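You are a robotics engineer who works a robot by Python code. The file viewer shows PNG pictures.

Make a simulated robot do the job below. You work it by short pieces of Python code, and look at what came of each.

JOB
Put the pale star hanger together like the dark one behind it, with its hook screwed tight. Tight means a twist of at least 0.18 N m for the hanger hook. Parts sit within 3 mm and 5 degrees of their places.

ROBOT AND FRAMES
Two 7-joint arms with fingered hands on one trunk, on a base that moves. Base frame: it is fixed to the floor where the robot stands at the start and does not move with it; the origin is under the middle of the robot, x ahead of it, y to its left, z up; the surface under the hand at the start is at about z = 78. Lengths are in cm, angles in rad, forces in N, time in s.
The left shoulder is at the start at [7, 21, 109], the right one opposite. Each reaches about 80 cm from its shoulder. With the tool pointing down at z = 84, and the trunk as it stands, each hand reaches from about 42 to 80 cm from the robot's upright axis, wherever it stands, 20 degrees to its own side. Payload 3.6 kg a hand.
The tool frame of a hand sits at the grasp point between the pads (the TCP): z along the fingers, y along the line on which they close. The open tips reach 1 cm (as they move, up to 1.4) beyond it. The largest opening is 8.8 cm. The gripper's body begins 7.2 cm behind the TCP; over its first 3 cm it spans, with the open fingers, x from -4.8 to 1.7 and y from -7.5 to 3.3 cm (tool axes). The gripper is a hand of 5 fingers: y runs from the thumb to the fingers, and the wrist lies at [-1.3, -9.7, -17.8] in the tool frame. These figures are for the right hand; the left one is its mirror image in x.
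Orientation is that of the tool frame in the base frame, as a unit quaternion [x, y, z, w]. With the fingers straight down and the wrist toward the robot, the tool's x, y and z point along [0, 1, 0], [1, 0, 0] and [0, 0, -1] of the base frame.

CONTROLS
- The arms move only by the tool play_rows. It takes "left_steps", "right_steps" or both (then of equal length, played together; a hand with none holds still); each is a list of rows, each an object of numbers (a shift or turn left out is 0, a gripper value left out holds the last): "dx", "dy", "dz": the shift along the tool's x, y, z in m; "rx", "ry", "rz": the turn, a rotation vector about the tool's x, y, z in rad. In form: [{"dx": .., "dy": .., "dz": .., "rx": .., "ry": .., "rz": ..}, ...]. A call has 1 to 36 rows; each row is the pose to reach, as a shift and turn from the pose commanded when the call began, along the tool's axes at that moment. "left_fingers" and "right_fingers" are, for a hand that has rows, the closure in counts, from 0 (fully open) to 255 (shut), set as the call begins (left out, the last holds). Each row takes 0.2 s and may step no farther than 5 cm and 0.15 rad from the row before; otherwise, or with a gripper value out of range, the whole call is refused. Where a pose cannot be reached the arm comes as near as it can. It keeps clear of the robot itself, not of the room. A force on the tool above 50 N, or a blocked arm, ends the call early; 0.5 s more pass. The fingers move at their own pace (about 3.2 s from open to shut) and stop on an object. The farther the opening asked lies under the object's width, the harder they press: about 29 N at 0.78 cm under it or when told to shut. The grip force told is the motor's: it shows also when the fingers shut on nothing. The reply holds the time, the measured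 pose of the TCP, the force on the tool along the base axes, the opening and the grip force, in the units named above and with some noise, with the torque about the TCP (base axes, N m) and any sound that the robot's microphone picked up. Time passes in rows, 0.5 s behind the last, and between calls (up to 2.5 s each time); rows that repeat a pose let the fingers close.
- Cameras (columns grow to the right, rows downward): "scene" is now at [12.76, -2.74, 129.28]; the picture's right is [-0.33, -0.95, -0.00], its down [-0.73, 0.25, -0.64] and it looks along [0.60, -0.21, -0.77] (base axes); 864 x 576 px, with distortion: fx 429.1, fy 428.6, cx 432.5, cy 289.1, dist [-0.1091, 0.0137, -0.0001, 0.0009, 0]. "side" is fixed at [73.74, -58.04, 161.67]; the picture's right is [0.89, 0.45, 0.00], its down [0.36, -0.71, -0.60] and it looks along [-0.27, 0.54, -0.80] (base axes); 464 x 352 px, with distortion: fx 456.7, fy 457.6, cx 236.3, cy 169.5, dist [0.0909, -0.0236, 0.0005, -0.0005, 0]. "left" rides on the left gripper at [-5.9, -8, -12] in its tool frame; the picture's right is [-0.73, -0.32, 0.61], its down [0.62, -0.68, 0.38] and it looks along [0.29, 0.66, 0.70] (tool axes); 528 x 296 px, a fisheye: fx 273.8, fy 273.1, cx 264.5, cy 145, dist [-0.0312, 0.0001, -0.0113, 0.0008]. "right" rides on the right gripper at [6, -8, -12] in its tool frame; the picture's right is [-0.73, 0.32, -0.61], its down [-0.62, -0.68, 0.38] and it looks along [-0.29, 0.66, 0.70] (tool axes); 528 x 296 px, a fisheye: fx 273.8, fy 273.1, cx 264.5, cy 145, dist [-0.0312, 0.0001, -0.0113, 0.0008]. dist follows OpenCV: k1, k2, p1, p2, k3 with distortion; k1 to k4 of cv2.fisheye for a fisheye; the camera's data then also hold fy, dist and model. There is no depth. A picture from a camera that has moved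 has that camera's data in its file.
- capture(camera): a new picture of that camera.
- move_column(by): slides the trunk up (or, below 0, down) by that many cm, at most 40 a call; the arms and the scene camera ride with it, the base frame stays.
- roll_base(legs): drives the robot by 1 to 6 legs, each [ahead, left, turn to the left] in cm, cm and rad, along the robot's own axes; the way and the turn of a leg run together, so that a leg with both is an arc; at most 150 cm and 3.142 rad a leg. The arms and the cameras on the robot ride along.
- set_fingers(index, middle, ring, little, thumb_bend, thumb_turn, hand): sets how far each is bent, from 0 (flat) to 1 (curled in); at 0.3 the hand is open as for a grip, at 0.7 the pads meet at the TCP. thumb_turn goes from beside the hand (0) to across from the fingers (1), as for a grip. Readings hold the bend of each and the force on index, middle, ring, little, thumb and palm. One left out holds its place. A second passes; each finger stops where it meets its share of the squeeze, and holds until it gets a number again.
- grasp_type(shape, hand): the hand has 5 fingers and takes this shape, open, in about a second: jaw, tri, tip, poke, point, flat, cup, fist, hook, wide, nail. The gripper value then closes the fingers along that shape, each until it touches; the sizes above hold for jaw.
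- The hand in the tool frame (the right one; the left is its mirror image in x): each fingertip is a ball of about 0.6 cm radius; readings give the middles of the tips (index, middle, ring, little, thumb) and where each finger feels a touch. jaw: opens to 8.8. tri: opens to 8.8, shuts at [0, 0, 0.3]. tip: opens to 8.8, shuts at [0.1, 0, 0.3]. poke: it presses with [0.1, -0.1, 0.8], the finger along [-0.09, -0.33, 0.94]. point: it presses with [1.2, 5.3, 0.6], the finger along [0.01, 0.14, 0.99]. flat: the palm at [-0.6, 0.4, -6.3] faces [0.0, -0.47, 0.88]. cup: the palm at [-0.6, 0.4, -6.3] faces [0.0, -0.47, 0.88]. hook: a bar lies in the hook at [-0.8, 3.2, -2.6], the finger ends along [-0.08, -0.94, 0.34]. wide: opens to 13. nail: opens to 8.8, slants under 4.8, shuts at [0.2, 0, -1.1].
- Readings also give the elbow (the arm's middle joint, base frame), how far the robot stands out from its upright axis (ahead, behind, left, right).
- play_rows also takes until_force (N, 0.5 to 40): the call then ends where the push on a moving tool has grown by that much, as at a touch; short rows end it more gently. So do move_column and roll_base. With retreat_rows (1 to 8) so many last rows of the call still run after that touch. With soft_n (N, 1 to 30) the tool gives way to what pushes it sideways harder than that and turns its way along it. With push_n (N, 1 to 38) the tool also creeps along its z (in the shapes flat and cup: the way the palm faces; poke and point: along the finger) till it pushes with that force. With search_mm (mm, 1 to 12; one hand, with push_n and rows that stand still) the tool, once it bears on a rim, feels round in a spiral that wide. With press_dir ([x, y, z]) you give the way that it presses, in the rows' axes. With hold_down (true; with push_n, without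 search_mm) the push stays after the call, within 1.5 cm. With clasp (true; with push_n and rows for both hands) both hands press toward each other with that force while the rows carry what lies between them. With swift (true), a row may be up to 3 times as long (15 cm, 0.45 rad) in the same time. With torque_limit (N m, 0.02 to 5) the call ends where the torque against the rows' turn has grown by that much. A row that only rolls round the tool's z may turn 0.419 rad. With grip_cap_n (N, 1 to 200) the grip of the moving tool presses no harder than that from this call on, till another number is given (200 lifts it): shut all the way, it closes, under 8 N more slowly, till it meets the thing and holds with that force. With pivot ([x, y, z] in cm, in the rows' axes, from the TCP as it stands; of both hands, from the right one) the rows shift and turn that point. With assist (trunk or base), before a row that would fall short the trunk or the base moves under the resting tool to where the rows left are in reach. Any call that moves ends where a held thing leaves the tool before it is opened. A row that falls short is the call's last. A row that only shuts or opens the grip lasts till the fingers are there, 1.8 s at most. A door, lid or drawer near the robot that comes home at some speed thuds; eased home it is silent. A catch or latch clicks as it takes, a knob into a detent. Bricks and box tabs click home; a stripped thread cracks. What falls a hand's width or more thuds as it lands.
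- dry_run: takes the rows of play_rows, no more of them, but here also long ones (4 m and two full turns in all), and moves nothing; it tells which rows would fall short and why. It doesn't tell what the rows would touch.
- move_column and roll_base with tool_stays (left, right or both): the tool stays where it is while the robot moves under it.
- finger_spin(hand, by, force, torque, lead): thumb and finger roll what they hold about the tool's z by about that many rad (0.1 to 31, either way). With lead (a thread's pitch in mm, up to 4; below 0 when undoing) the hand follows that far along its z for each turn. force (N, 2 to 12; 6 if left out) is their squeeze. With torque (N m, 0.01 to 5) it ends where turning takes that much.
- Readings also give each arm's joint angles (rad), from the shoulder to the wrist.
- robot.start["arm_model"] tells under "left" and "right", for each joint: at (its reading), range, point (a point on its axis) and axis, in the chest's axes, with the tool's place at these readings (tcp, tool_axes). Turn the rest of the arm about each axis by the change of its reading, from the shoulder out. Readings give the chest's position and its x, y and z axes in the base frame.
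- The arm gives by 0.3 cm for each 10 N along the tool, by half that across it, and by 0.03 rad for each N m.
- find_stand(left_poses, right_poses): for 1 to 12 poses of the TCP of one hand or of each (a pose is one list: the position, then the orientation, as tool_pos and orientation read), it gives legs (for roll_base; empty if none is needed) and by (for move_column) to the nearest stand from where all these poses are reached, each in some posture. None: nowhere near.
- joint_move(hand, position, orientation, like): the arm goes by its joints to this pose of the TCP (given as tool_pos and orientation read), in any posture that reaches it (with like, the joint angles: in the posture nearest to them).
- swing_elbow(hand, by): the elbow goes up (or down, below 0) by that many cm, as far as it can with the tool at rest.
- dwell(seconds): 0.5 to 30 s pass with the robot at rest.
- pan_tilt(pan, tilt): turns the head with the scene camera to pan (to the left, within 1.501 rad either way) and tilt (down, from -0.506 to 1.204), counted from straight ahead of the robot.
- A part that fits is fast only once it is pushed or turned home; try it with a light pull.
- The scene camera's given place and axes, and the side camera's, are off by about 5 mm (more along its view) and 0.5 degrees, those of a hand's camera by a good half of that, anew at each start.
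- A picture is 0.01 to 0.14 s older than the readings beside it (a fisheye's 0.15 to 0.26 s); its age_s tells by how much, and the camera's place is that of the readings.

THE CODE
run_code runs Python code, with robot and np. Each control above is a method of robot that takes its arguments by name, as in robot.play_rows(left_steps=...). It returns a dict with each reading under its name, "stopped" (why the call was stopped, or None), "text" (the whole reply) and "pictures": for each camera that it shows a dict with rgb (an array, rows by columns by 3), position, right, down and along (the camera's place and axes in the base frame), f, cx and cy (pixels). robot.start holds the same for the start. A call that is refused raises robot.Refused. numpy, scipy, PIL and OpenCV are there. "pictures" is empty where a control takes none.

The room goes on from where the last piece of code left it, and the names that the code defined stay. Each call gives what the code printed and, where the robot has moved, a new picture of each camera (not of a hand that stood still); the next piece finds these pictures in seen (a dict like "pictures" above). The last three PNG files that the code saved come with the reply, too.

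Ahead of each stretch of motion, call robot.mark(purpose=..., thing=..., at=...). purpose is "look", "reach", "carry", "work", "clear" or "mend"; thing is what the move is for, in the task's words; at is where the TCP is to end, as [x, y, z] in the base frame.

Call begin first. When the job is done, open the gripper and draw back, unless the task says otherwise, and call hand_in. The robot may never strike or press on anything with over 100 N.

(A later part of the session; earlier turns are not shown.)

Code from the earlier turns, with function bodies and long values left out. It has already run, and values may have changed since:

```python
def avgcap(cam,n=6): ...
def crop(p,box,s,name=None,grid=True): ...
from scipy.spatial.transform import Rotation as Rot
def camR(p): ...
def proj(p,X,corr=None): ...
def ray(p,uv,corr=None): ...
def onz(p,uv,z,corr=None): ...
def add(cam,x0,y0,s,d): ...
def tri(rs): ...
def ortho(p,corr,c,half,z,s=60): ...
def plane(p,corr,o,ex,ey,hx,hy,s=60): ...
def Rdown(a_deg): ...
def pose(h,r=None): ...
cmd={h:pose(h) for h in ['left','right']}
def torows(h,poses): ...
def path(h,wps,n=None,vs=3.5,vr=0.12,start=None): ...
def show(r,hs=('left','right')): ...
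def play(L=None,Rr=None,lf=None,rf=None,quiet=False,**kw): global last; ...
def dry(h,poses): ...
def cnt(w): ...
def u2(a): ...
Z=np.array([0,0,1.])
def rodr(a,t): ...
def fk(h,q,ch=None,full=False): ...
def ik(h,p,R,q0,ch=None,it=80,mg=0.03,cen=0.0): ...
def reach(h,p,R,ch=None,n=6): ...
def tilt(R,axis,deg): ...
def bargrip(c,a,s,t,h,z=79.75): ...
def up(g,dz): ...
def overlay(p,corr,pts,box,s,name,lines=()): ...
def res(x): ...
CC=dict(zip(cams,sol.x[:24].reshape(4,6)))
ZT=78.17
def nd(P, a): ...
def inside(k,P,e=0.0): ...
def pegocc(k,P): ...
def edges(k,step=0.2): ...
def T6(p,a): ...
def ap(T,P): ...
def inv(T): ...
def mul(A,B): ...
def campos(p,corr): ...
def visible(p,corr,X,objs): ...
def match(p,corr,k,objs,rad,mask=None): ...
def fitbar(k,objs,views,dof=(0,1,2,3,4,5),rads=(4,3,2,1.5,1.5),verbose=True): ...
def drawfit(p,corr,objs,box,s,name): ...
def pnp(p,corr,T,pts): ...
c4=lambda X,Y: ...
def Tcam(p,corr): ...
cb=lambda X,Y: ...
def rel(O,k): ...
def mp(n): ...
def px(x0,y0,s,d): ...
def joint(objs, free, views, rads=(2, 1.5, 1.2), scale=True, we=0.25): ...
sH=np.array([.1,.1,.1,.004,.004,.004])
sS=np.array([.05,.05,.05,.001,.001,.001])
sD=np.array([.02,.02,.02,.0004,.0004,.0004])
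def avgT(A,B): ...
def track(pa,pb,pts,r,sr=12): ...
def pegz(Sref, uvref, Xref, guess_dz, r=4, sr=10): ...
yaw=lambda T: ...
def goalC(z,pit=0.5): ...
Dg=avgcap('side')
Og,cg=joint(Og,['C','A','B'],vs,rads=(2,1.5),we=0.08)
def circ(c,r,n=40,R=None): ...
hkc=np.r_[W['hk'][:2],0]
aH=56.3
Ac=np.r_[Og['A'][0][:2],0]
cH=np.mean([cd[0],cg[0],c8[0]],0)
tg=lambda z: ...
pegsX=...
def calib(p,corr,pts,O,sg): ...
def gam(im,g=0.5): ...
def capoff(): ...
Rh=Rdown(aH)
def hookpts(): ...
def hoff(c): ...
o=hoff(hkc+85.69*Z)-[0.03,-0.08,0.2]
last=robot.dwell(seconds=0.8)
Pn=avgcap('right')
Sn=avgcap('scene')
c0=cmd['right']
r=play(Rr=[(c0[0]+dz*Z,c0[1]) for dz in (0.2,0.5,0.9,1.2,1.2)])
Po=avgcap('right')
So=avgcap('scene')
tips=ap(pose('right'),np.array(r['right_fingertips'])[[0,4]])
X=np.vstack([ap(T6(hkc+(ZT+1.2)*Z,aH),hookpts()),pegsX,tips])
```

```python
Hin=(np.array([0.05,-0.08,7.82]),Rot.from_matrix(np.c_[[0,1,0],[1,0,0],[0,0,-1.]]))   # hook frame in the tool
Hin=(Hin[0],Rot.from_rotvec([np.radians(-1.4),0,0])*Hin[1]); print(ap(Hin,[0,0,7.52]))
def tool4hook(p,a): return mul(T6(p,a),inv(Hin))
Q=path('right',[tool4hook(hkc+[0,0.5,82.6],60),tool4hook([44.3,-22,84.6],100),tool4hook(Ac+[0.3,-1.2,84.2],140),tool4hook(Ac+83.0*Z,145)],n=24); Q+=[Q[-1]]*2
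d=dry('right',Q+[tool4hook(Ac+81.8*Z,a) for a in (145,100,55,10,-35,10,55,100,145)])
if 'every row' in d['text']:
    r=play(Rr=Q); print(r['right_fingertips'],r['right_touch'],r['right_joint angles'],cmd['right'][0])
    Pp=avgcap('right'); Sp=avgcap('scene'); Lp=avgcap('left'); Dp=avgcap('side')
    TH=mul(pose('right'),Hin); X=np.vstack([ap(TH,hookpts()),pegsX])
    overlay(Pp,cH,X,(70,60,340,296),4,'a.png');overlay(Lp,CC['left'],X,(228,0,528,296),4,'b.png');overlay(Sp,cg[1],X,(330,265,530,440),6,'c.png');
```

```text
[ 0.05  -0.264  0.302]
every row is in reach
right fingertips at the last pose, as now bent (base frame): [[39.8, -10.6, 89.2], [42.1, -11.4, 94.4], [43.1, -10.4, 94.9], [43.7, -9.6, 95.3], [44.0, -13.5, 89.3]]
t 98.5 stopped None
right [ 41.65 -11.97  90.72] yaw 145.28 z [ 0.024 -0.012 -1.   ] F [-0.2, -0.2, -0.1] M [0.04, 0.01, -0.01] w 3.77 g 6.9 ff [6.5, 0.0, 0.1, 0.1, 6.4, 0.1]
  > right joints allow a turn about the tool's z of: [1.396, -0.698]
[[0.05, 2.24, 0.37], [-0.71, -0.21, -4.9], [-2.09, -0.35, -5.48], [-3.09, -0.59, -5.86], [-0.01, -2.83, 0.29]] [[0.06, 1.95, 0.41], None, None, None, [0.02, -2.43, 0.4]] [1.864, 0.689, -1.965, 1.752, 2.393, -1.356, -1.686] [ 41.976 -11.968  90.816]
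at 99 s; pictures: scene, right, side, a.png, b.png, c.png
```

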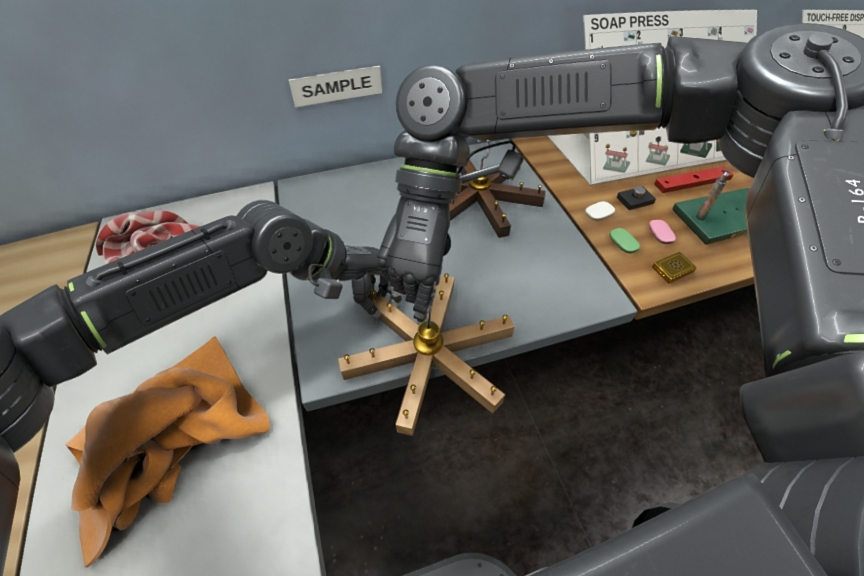

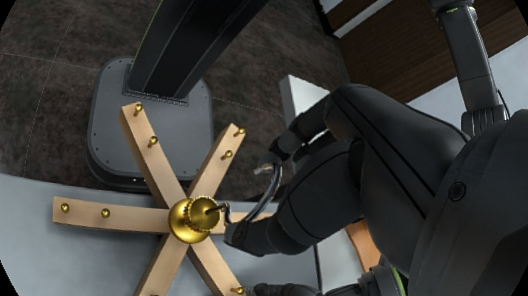

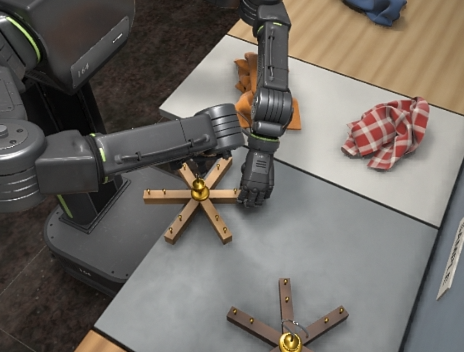

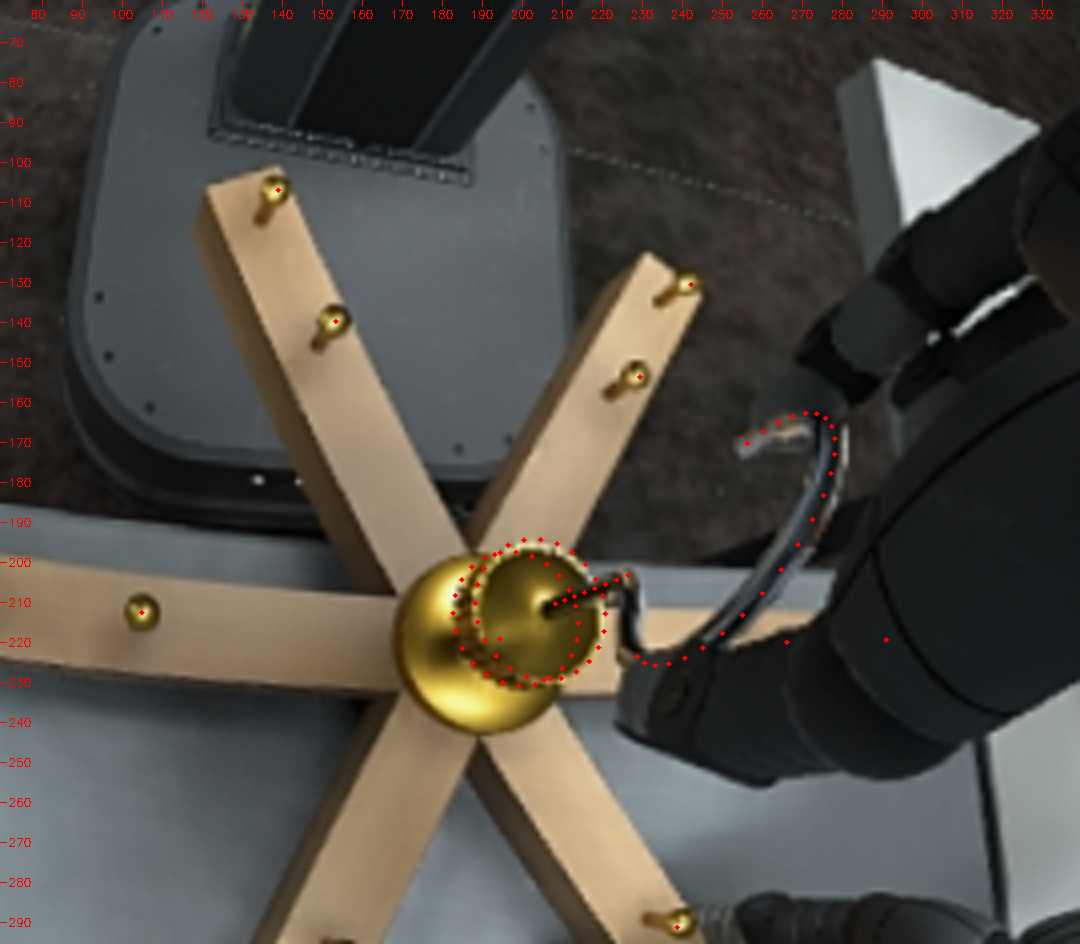

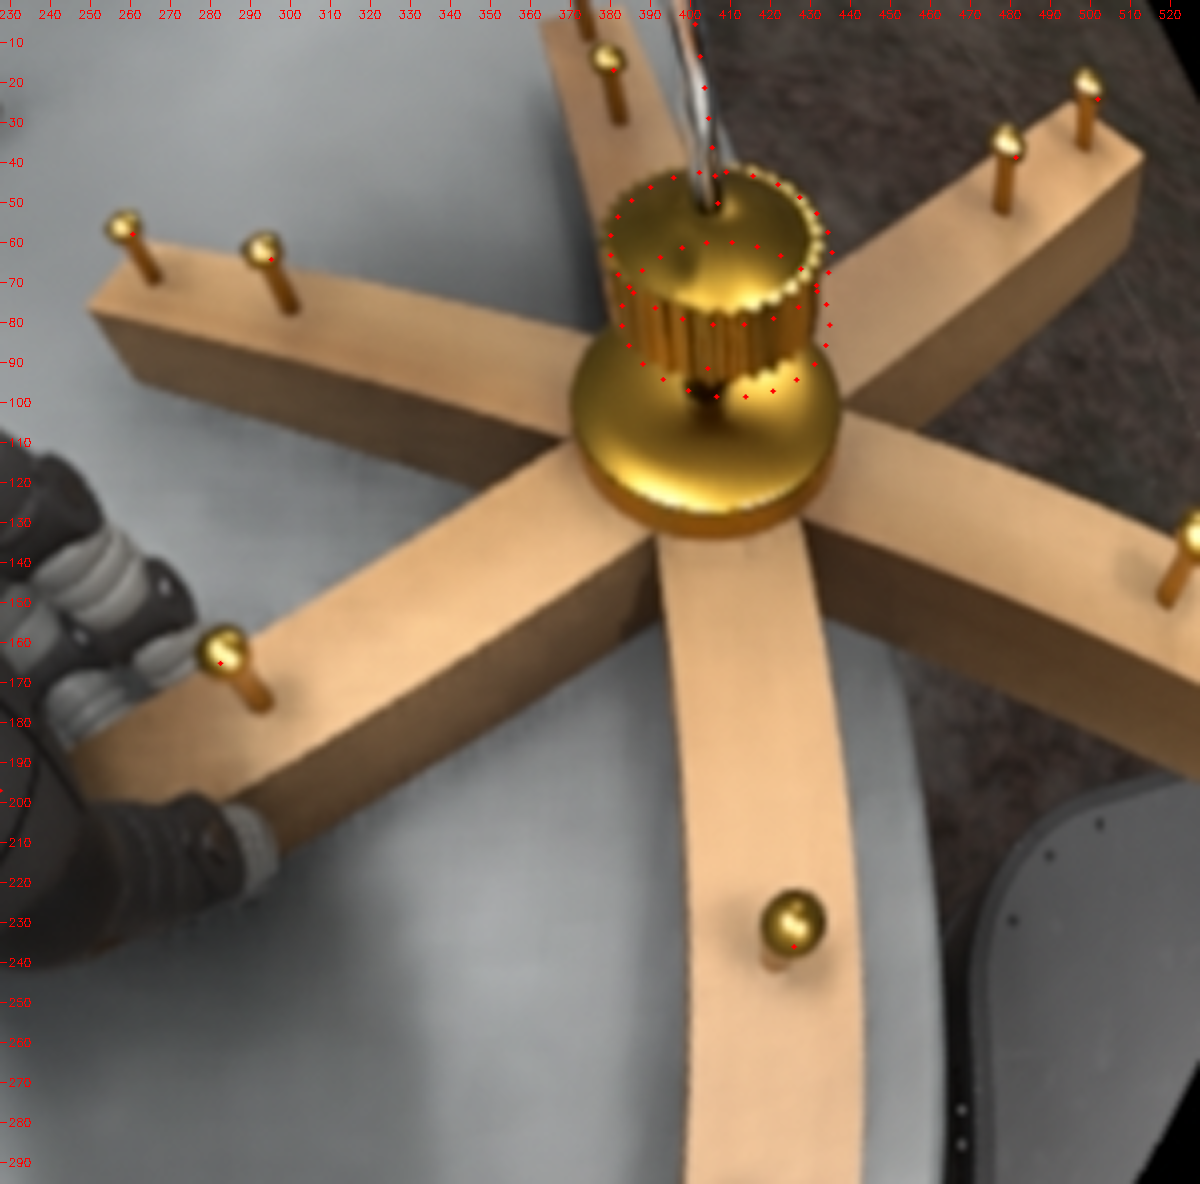

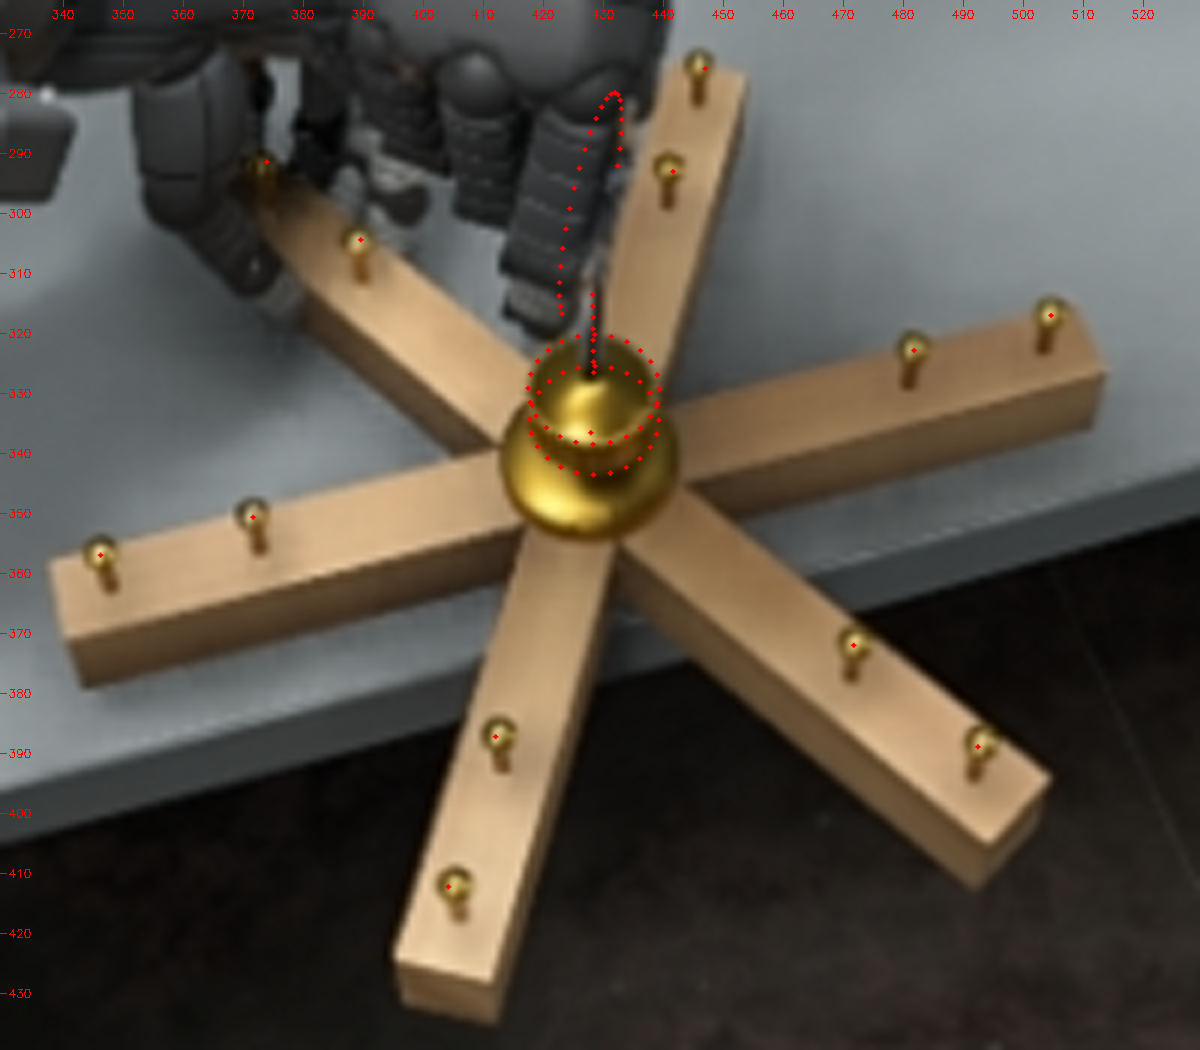

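```python
allmask=lambda p:np.ones(p['rgb'].shape[:2],np.uint8)
vs=[dict(p=Pp,corr=cH,mask=allmask(Pp),sig=sH*1.5,pts=px(70,60,4,dict(C1=(275,188),C2=(334,320),B1=(686,284),B2=(636,375),A3=(142,611),C3=(681,922)))),
    dict(p=Lp,corr=CC['left'],mask=allmask(Lp),sig=sH*2,pts=px(228,0,4,dict(B4=(123,228),B3=(263,250),A3=(607,59),C1=(1087,84),C2=(1007,142),C3=(223,652),A2=(793,922)))),
    dict(p=Sp,corr=cg[1],mask=allmask(Sp),sig=sS*.5,pts=px(330,265,6,dict(A1=(101,553),A2=(253,515),A3=(914,350),A4=(1051,314),B1=(455,885),B2=(499,735),B3=(669,170),B4=(699,66),C1=(982,741),C2=(854,643),C3=(358,243)))),
    dict(p=Dp,corr=CC['side'],mask=allmask(Dp),sig=sD,pts=track(Dg,Dp,px(130,140,8,dict(A3=(399,613),A4=(324,712),B3=(691,612),B4=(752,711),C1=(148,400),C2=(274,400))),4,3))]
Op,cp=joint(Og,['C','A','B'],vs,rads=(2,),we=0.0)
for k in 'ABC': print(k,ap(Op[k],[0,0,3.83]),yaw(Op[k]))
Ac=np.r_[np.mean([ap(Op[k],[0,0,3.83]) for k in 'AAC'],0)[:2],0]; print(Ac)
Op={k:T6(np.r_[ap(Op[k],[0,0,3.83])[:2],ap(Op[k],[0,0,3.83])[2]-3.83],yaw(Op[k])) for k in 'ABC'}
pegsX=np.array([ap(Op[k],mp(k+i)) for k in 'ABC' for i in '1234'])
rs=[ray(Pp,px(70,60,4,dict(a=(552,607)))['a'],cp[0]),ray(Lp,px(228,0,4,dict(a=(709,204)))['a'],cp[1]),ray(Sp,px(330,265,6,dict(a=(592,373)))['a'],cp[2])]
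H=tri(rs); print(H-Ac,[np.linalg.norm(np.cross(H-t,v)).round(3) for t,v in rs], ap(TH,[0,0,1.75])-Ac)
TH2=(H-TH[1].apply([0,0,1.72]),TH[1]); X=np.vstack([ap(TH2,hookpts()),circ(Ac+81.1*Z,2.0),circ(Ac+80.55*Z,2.0)])
overlay(Pp,cp[0],X,(160,150,300,250),8,'a.png');overlay(Lp,cp[1],X,(350,0,460,140),8,'b.png');overlay(Sp,cp[2],X,(405,300,452,360),16,'c.png');
```

```text
scale [ 0. -0.]
dcorr [-0.086  0.078 -0.031  0.002  0.003 -0.   ] {'C1': [-0.0, 0.2], 'C2': [0.0, -0.1], 'B1': [0.0, -0.4], 'B2': [0.1, 0.1], 'A3': [-0.0, 0.0], 'C3': [-0.1, -0.0]}
dcorr [-0.028  0.246  0.005  0.001  0.004  0.001] {'B4': [0.1, -0.1], 'B3': [-0.1, 0.1], 'A3': [0.1, -0.0], 'C1': [-0.0, -0.0], 'C2': [-0.1, -0.0], 'C3': [-0.0, -0.0], 'A2': [0.0, 0.0]}
dcorr [-0.006  0.004 -0.01  -0.    -0.    -0.   ] {'A1': [-0.1, -0.0], 'A2': [0.0, 0.0], 'A3': [-0.0, -0.2], 'A4': [-0.0, -0.0], 'B1': [-0.0, 0.2], 'B2': [0.1, 0.1], 'B3': [-0.0, -0.2], 'B4': [0.1, -0.0], 'C1': [-0.1, 0.3], 'C2': [0.3, -0.1], 'C3': [-0.2, 0.0]}
dcorr [ 0.     0.006 -0.002 -0.    -0.     0.   ] {'A3': [-0.3, 0.0], 'A4': [-0.0, 0.2], 'B3': [0.1, 0.1], 'B4': [0.1, 0.1], 'C1': [-0.0, -0.1], 'C2': [-0.0, -0.2]}
A [ 42.196 -12.168  81.961] 87.2262419223499
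B [ 42.217 -12.177  81.935] -33.158618350213956
C [ 42.152 -12.185  81.964] 27.22288655744951
[ 42.181 -12.174   0.   ]
[-0.217  0.038 84.466] [np.float64(0.018), np.float64(0.036), np.float64(0.043)] [-0.311  0.02  84.655]
at 99 s; pictures: a.png, b.png, c.png
```

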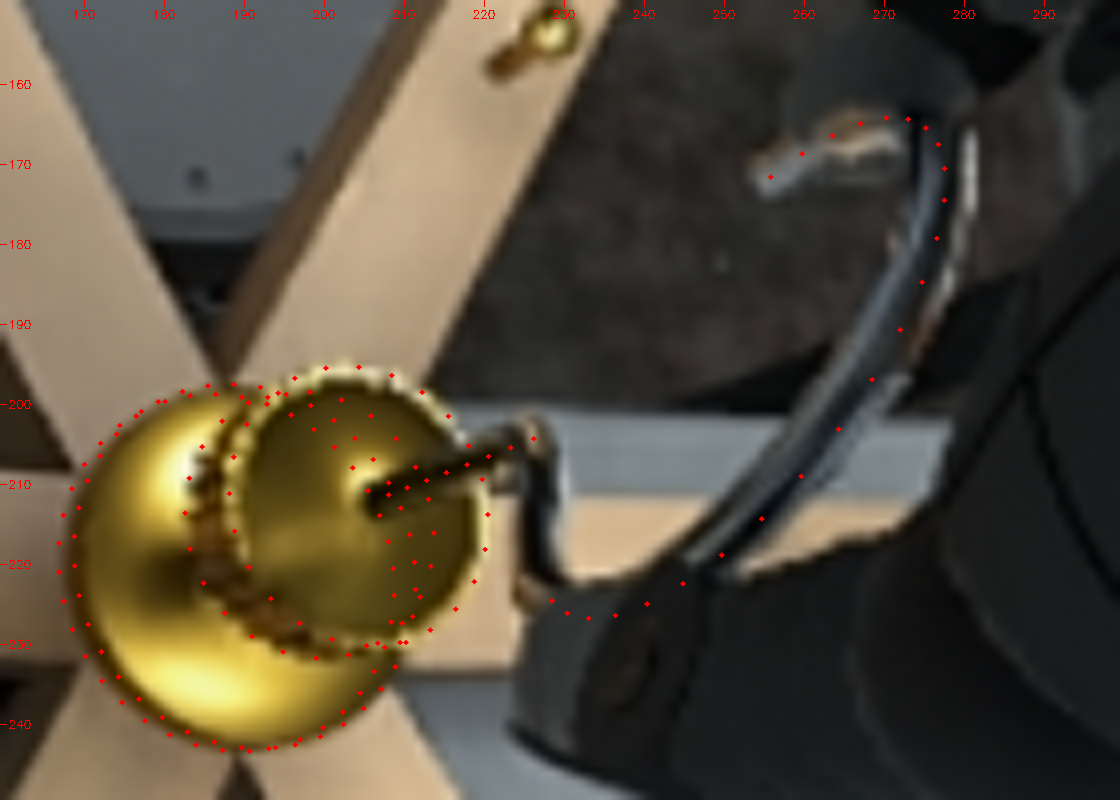

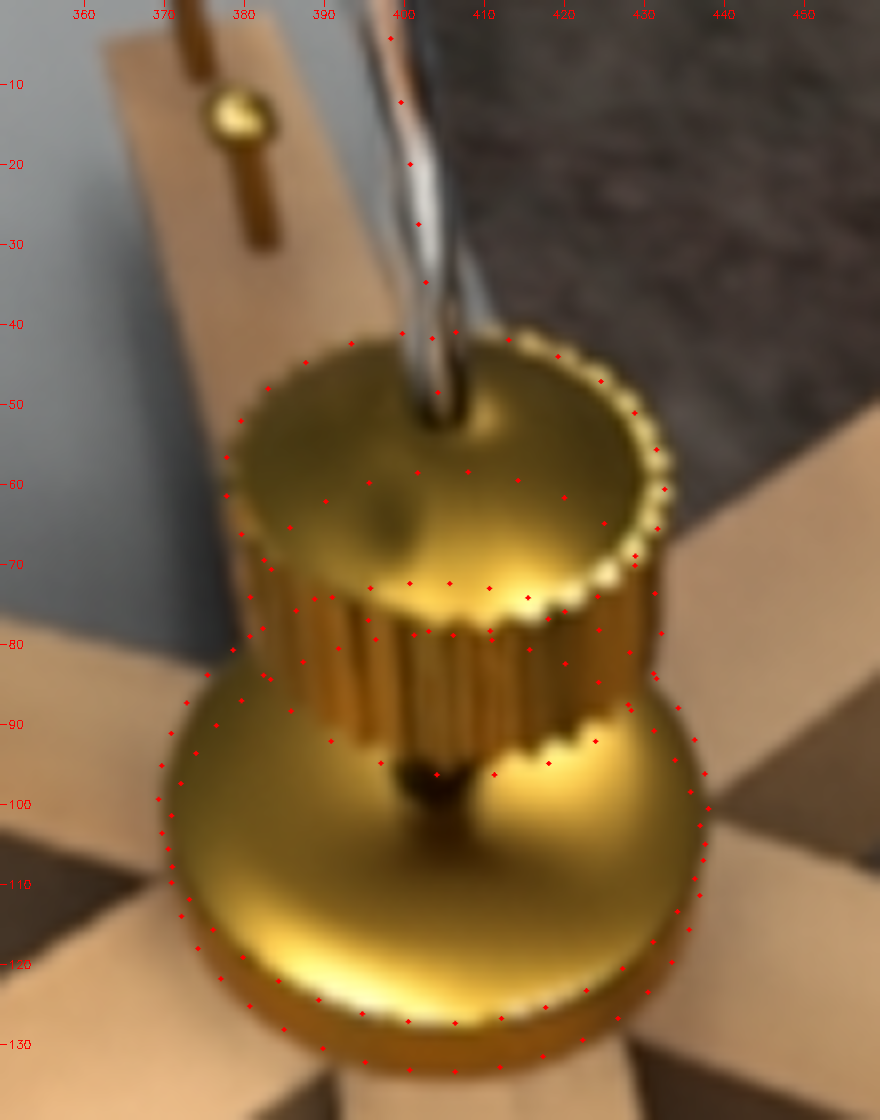

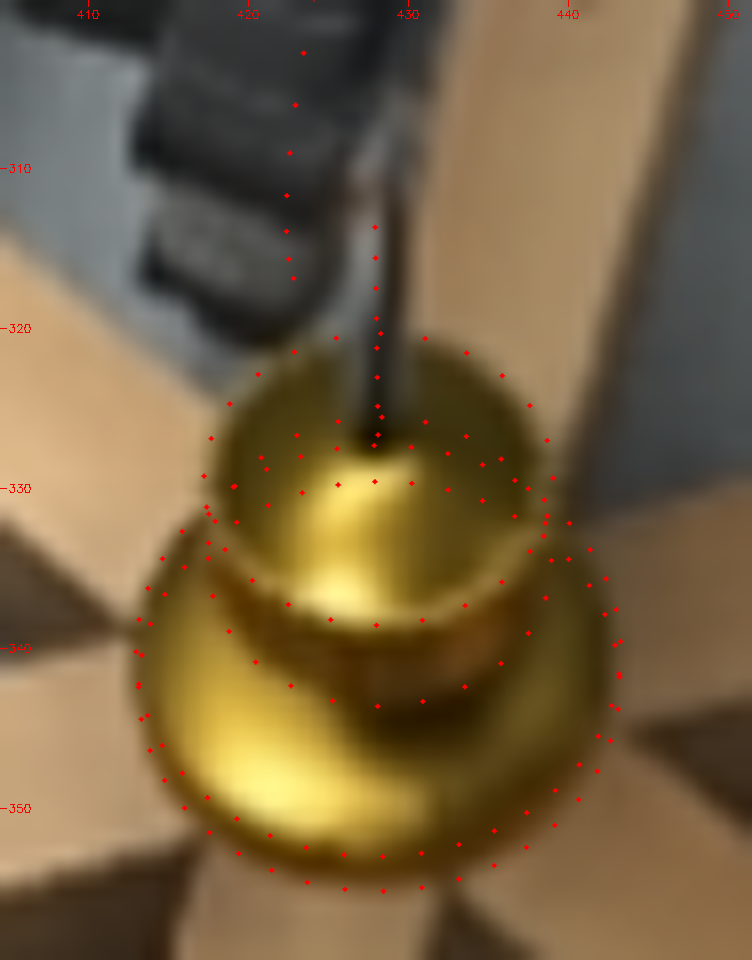

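```python
TH2=(np.r_[(Ac+[-0.2,0.035,0])[:2],82.79],TH[1]); Hin=mul(inv(pose('right')),TH2); print(Hin[0])
def nutoff(): return ap(pose('right'),Hin[0])-Ac
bias=np.array([0.28,0,0])
sh=lambda g,b:(g[0]+b,g[1])
r=play(Rr=[sh(tool4hook(Ac+z*Z,145),bias) for z in (82.6,82.35)]); o=nutoff(); print(o)
bias=bias-0.9*np.r_[o[:2],0]
r=play(Rr=[sh(tool4hook(Ac+z*Z,145),bias) for z in (82.2,82.05,81.9,81.75,81.6)],until_force=3); print(nutoff(),r['right_fingertips'],r['right_touch'])
Lq=avgcap('left',3); Pq=avgcap('right',3); Sq=avgcap('scene',3)
X=np.vstack([ap(mul(pose('right'),Hin),hookpts()),circ(Ac+80.55*Z,2.0)])
overlay(Pq,cp[0],X,(160,150,300,250),8,'a.png');overlay(Lq,cp[1],X,(350,0,460,140),8,'b.png');overlay(Sq,cp[2],X,(405,300,452,360),16,'c.png');
```

```text
[-0.018 -0.155  7.937]
t 99.5 stopped None
right [ 42.02 -12.1   90.24] yaw 145.18 z [ 0.024 -0.012 -1.   ] F [0.6, -0.2, -1.1] M [-0.02, 0.01, 0.0] w 3.77 g 7.7 ff [6.4, 0.0, 0.0, 0.0, 6.4, 0.0]
  > right joints allow a turn about the tool's z of: [1.396, -0.698]
[ 0.17  -0.095 82.31 ]
t 101.0 stopped None
right [ 41.84 -11.96  89.51] yaw 145.18 z [ 0.025 -0.014 -1.   ] F [0.7, 0.5, 0.6] M [0.0, -0.01, 0.02] w 3.77 g 7.0 ff [6.5, 0.0, 0.0, 0.0, 7.3, 0.0]
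  > right joints allow a turn about the tool's z of: [1.396, -0.873]
[-0.003  0.03  81.581] [[0.05, 2.24, 0.37], [-0.71, -0.21, -4.9], [-2.09, -0.35, -5.48], [-3.09, -0.59, -5.86], [-0.03, -2.93, 0.24]] [[0.03, 2.04, 0.37], None, None, None, [0.11, -2.42, 0.45]]
at 101 s; pictures: scene, right, side, a.png, b.png, c.png
```

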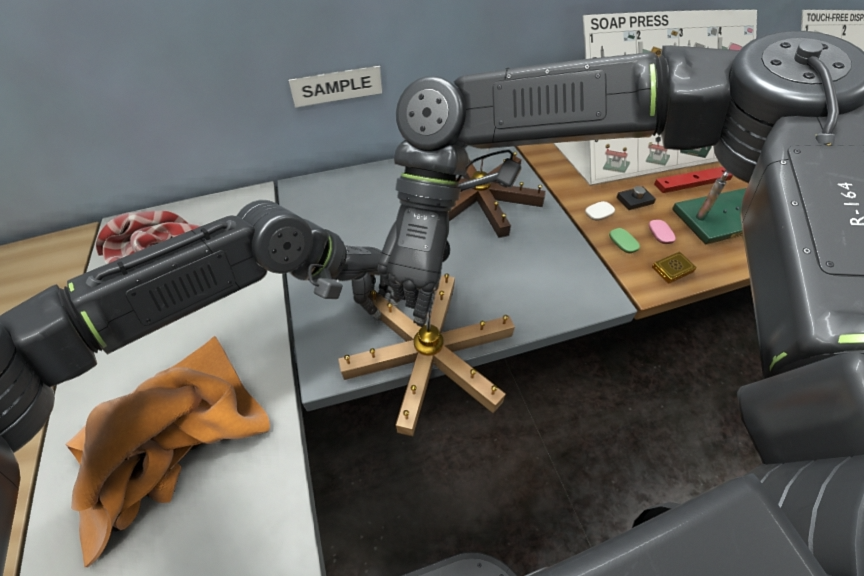

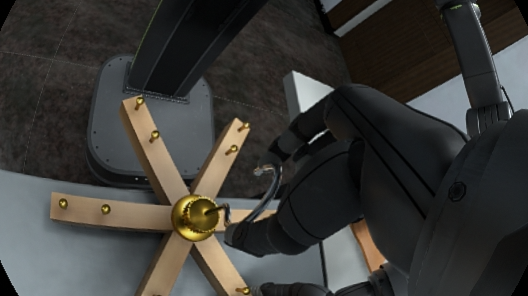

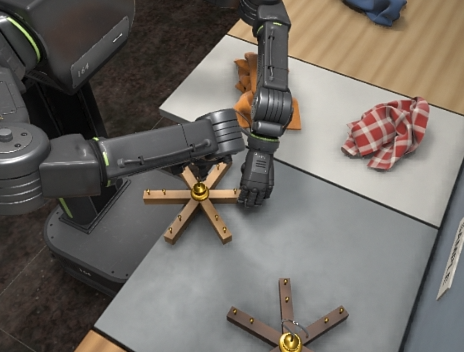

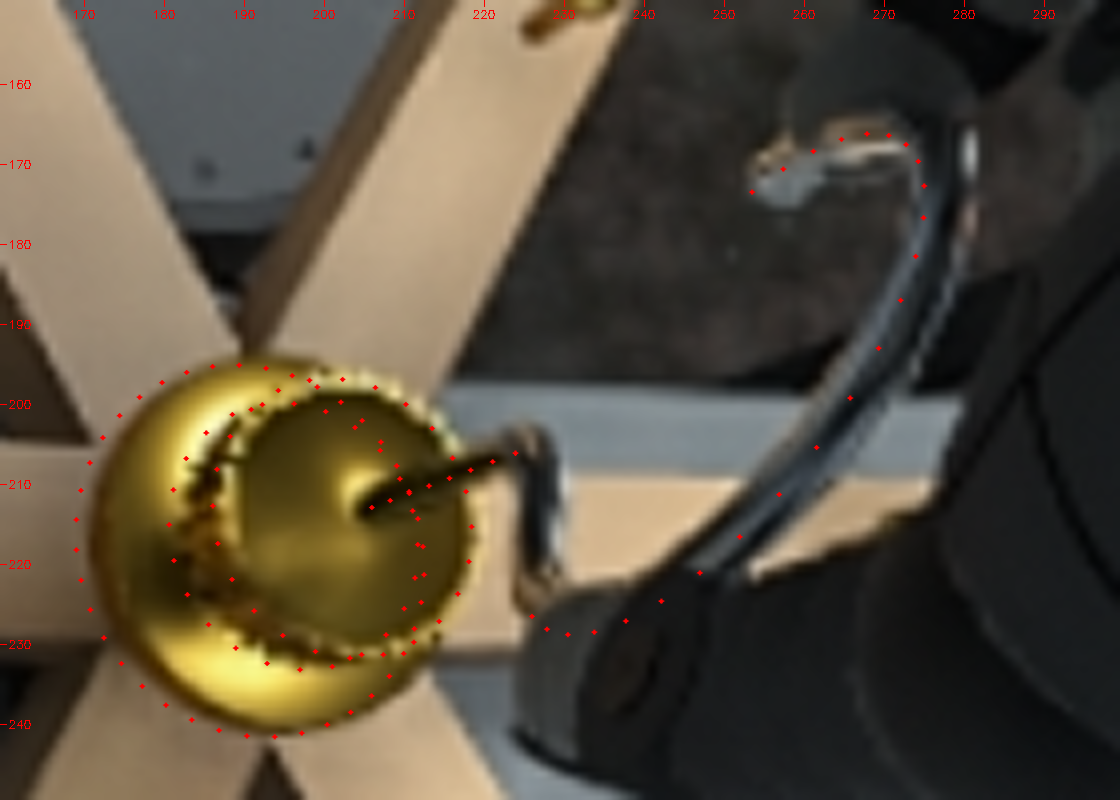

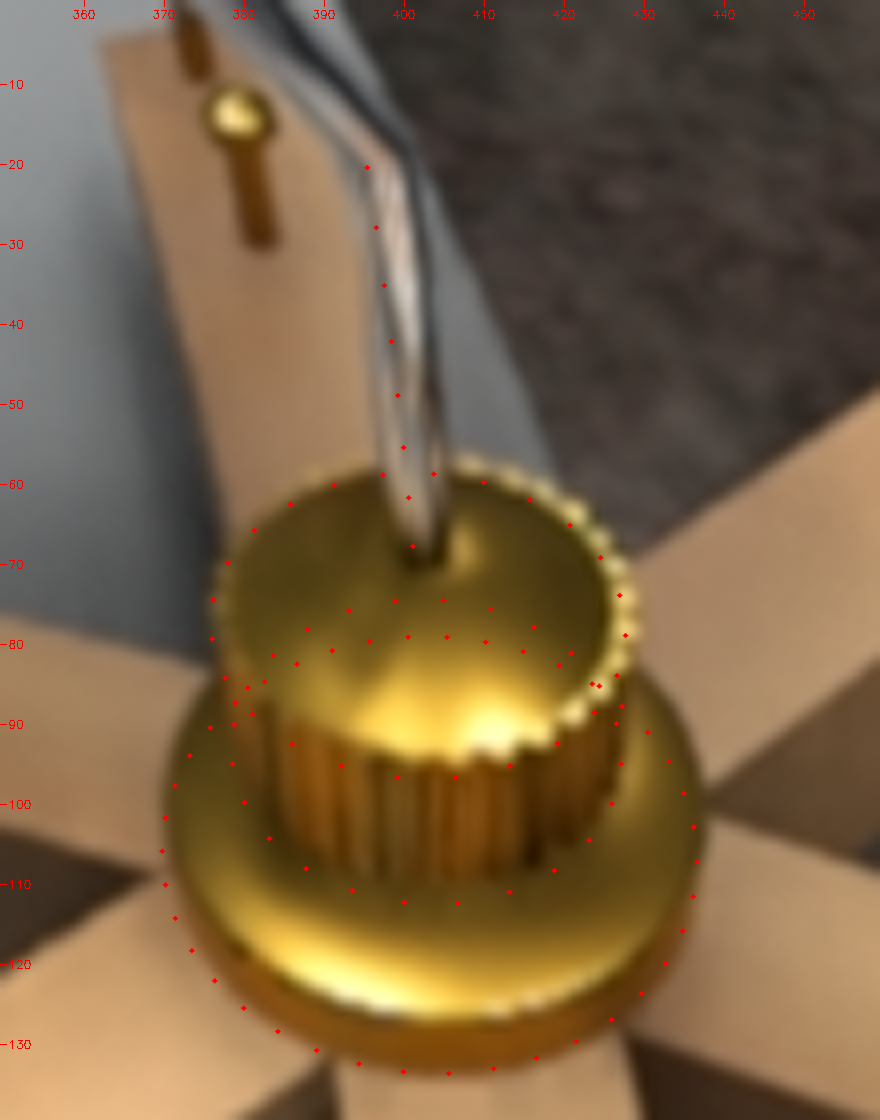

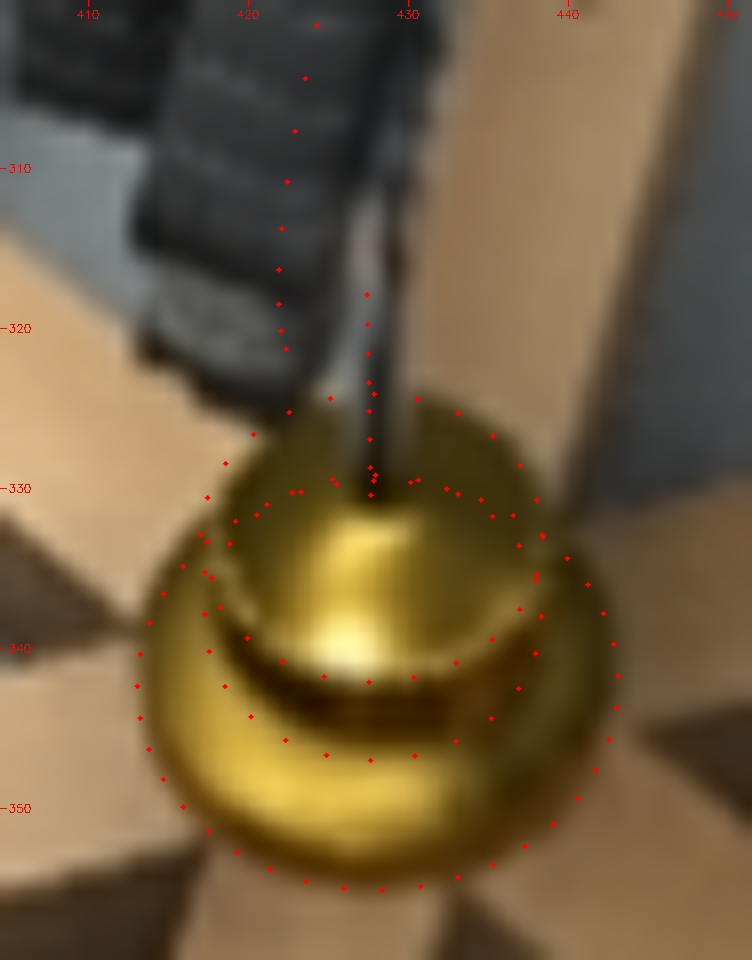

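```python
robot.mark(purpose='work',thing='hanger hook, screwed on',at=list(map(float,Ac+89.3*Z)))
def turn(a0,a1,z,b0,b1,n=None,fn=None):
    n=n or int(np.ceil(abs(a1-a0)/7.8))+1
    w=np.ones(n); w[0]=w[-1]=0.5; u=np.cumsum(w)/w.sum()
    return [sh((fn or tool4hook)(Ac+z*Z,a0+(a1-a0)*t),b0+(b1-b0)*min(1,t*4)) for t in u]
b1=np.array([0.18,0.02,0])
Q=turn(145,-35,81.6,bias,b1); print(len(Q))
d=dry('right',Q)
if 'every row' in d['text']:
    r=play(Rr=Q,push_n=2.5,torque_limit=0.12); print(nutoff(),r['right_fingertips'],r['right_touch'],r['right_joint angles']); show(r,['left'])
    if r['stopped'] is None: cmd['right']=(np.r_[Q[-1][0][:2],pose('right')[0][2]-0.07],Q[-1][1])
    Lr=avgcap('left',3); Pr=avgcap('right',3); Sr=avgcap('scene',3)
    X=np.vstack([ap(mul(pose('right'),Hin),hookpts()),circ(Ac+80.55*Z,2.0),pegsX])
    overlay(Pr,cp[0],X,(160,150,300,250),8,'a.png');overlay(Lr,cp[1],X,(350,0,460,140),8,'b.png');overlay(Sr,cp[2],X,(330,265,530,440),6,'c.png');
```

```text
25
right hand would fall short: row 25 (row 25: joint 3, 6, 7 at its end (1 is at the shoulder); short by 0.1 cm and 1.833 rad; another posture of the arm reaches the last pose; with assist the robot looks for a place from which the rows are in reach)
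right fingertips at the last pose, as now bent (base frame): [[44.3, -13.6, 89.1], [41.9, -12.8, 94.3], [40.9, -13.9, 94.9], [40.3, -14.7, 95.3], [40.0, -10.6, 89.2]]
at 101 s; pictures: scene, side
```

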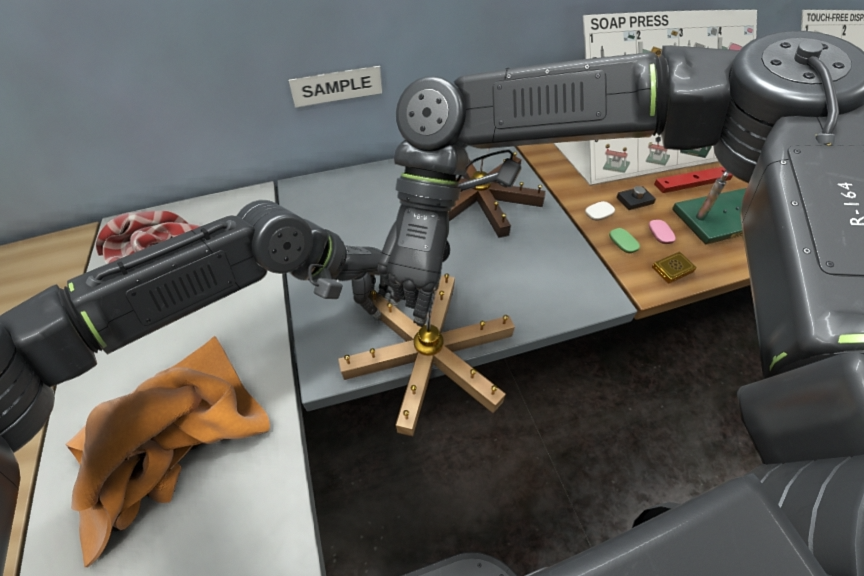

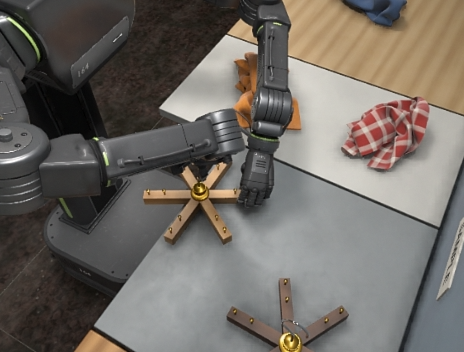

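```python
def torows(h,poses):
    p0,R0=cmd[h]; rows=[]; prev=np.zeros(3)
    for p,R in poses:
        d=R0.inv().apply(p-p0)/100; rv=(R0.inv()*R).as_rotvec(); m=np.linalg.norm(rv)
        if m>1e-6:
            alt=rv*(1-2*np.pi/m)
            if np.linalg.norm(alt-prev)<np.linalg.norm(rv-prev): rv=alt
        prev=rv
        rows.append(dict(zip(['dx','dy','dz','rx','ry','rz'],map(float,np.r_[d,rv]))))
    return rows
d=dry('right',Q)
if 'every row' in d['text']:
    r=play(Rr=Q,push_n=2.5,torque_limit=0.12); print(nutoff(),r['right_fingertips'],r['right_touch'],r['right_joint angles']); show(r,['left'])
    if r['stopped'] is None: cmd['right']=(np.r_[Q[-1][0][:2],pose('right')[0][2]-0.07],Q[-1][1])
    Lr=avgcap('left',3); Pr=avgcap('right',3); Sr=avgcap('scene',3)
    X=np.vstack([ap(mul(pose('right'),Hin),hookpts()),circ(Ac+80.55*Z,2.0),pegsX])
    overlay(Pr,cp[0],X,(160,150,300,250),8,'a.png');overlay(Lr,cp[1],X,(350,0,460,140),8,'b.png');overlay(Sr,cp[2],X,(330,265,530,440),6,'c.png');
```

```text
every row is in reach
right fingertips at the last pose, as now bent (base frame): [[44.3, -13.6, 89.1], [41.9, -12.8, 94.3], [40.9, -13.9, 94.9], [40.3, -14.7, 95.3], [40.0, -10.6, 89.2]]
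t 102.5 stopped stopped in row 5 (right hand): the held thing left the tool; the commanded pose is now the measured one
right [ 42.15 -11.94  89.55] yaw 124.44 z [ 0.018 -0.024 -1.   ] F [3.6, -4.5, 1.6] M [-0.04, -0.05, 0.05] w 2.03 g 7.1 ff [0.0, 0.0, 0.0, 0.0, 5.5, 0.0]
  > right joints allow a turn about the tool's z of: [1.047, -1.047]
  > stopped in row 5 (right hand): the held thing left the tool; the commanded pose is now the measured one
[ 0.213 -0.072 81.621] [[0.19, 0.67, 0.09], [-0.71, -0.21, -4.9], [-2.09, -0.35, -5.48], [-3.09, -0.59, -5.86], [-0.12, -1.91, 0.24]] [None, None, None, None, [0.0, -1.5, 0.31]] [1.841, 0.789, -1.958, 1.833, 2.327, -1.155, -1.384]
t 102.5 stopped stopped in row 5 (right hand): the held thing left the tool; the commanded pose is now the measured one
left [50.19 -8.37 80.14] yaw -63.69 z [-0.215 -0.107 -0.971] F [-3.6, 0.3, 2.9] M [0.0, -0.02, -0.14] w 1.03 g 17.7 ff [8.8, 6.0, 3.1, 0.0, 19.5, 0.0]
  > right joints allow a turn about the tool's z of: [1.047, -1.047]
  > stopped in row 5 (right hand): the held thing left the tool; the commanded pose is now the measured one
at 104 s; pictures: scene, right, side, a.png, b.png, c.png
```

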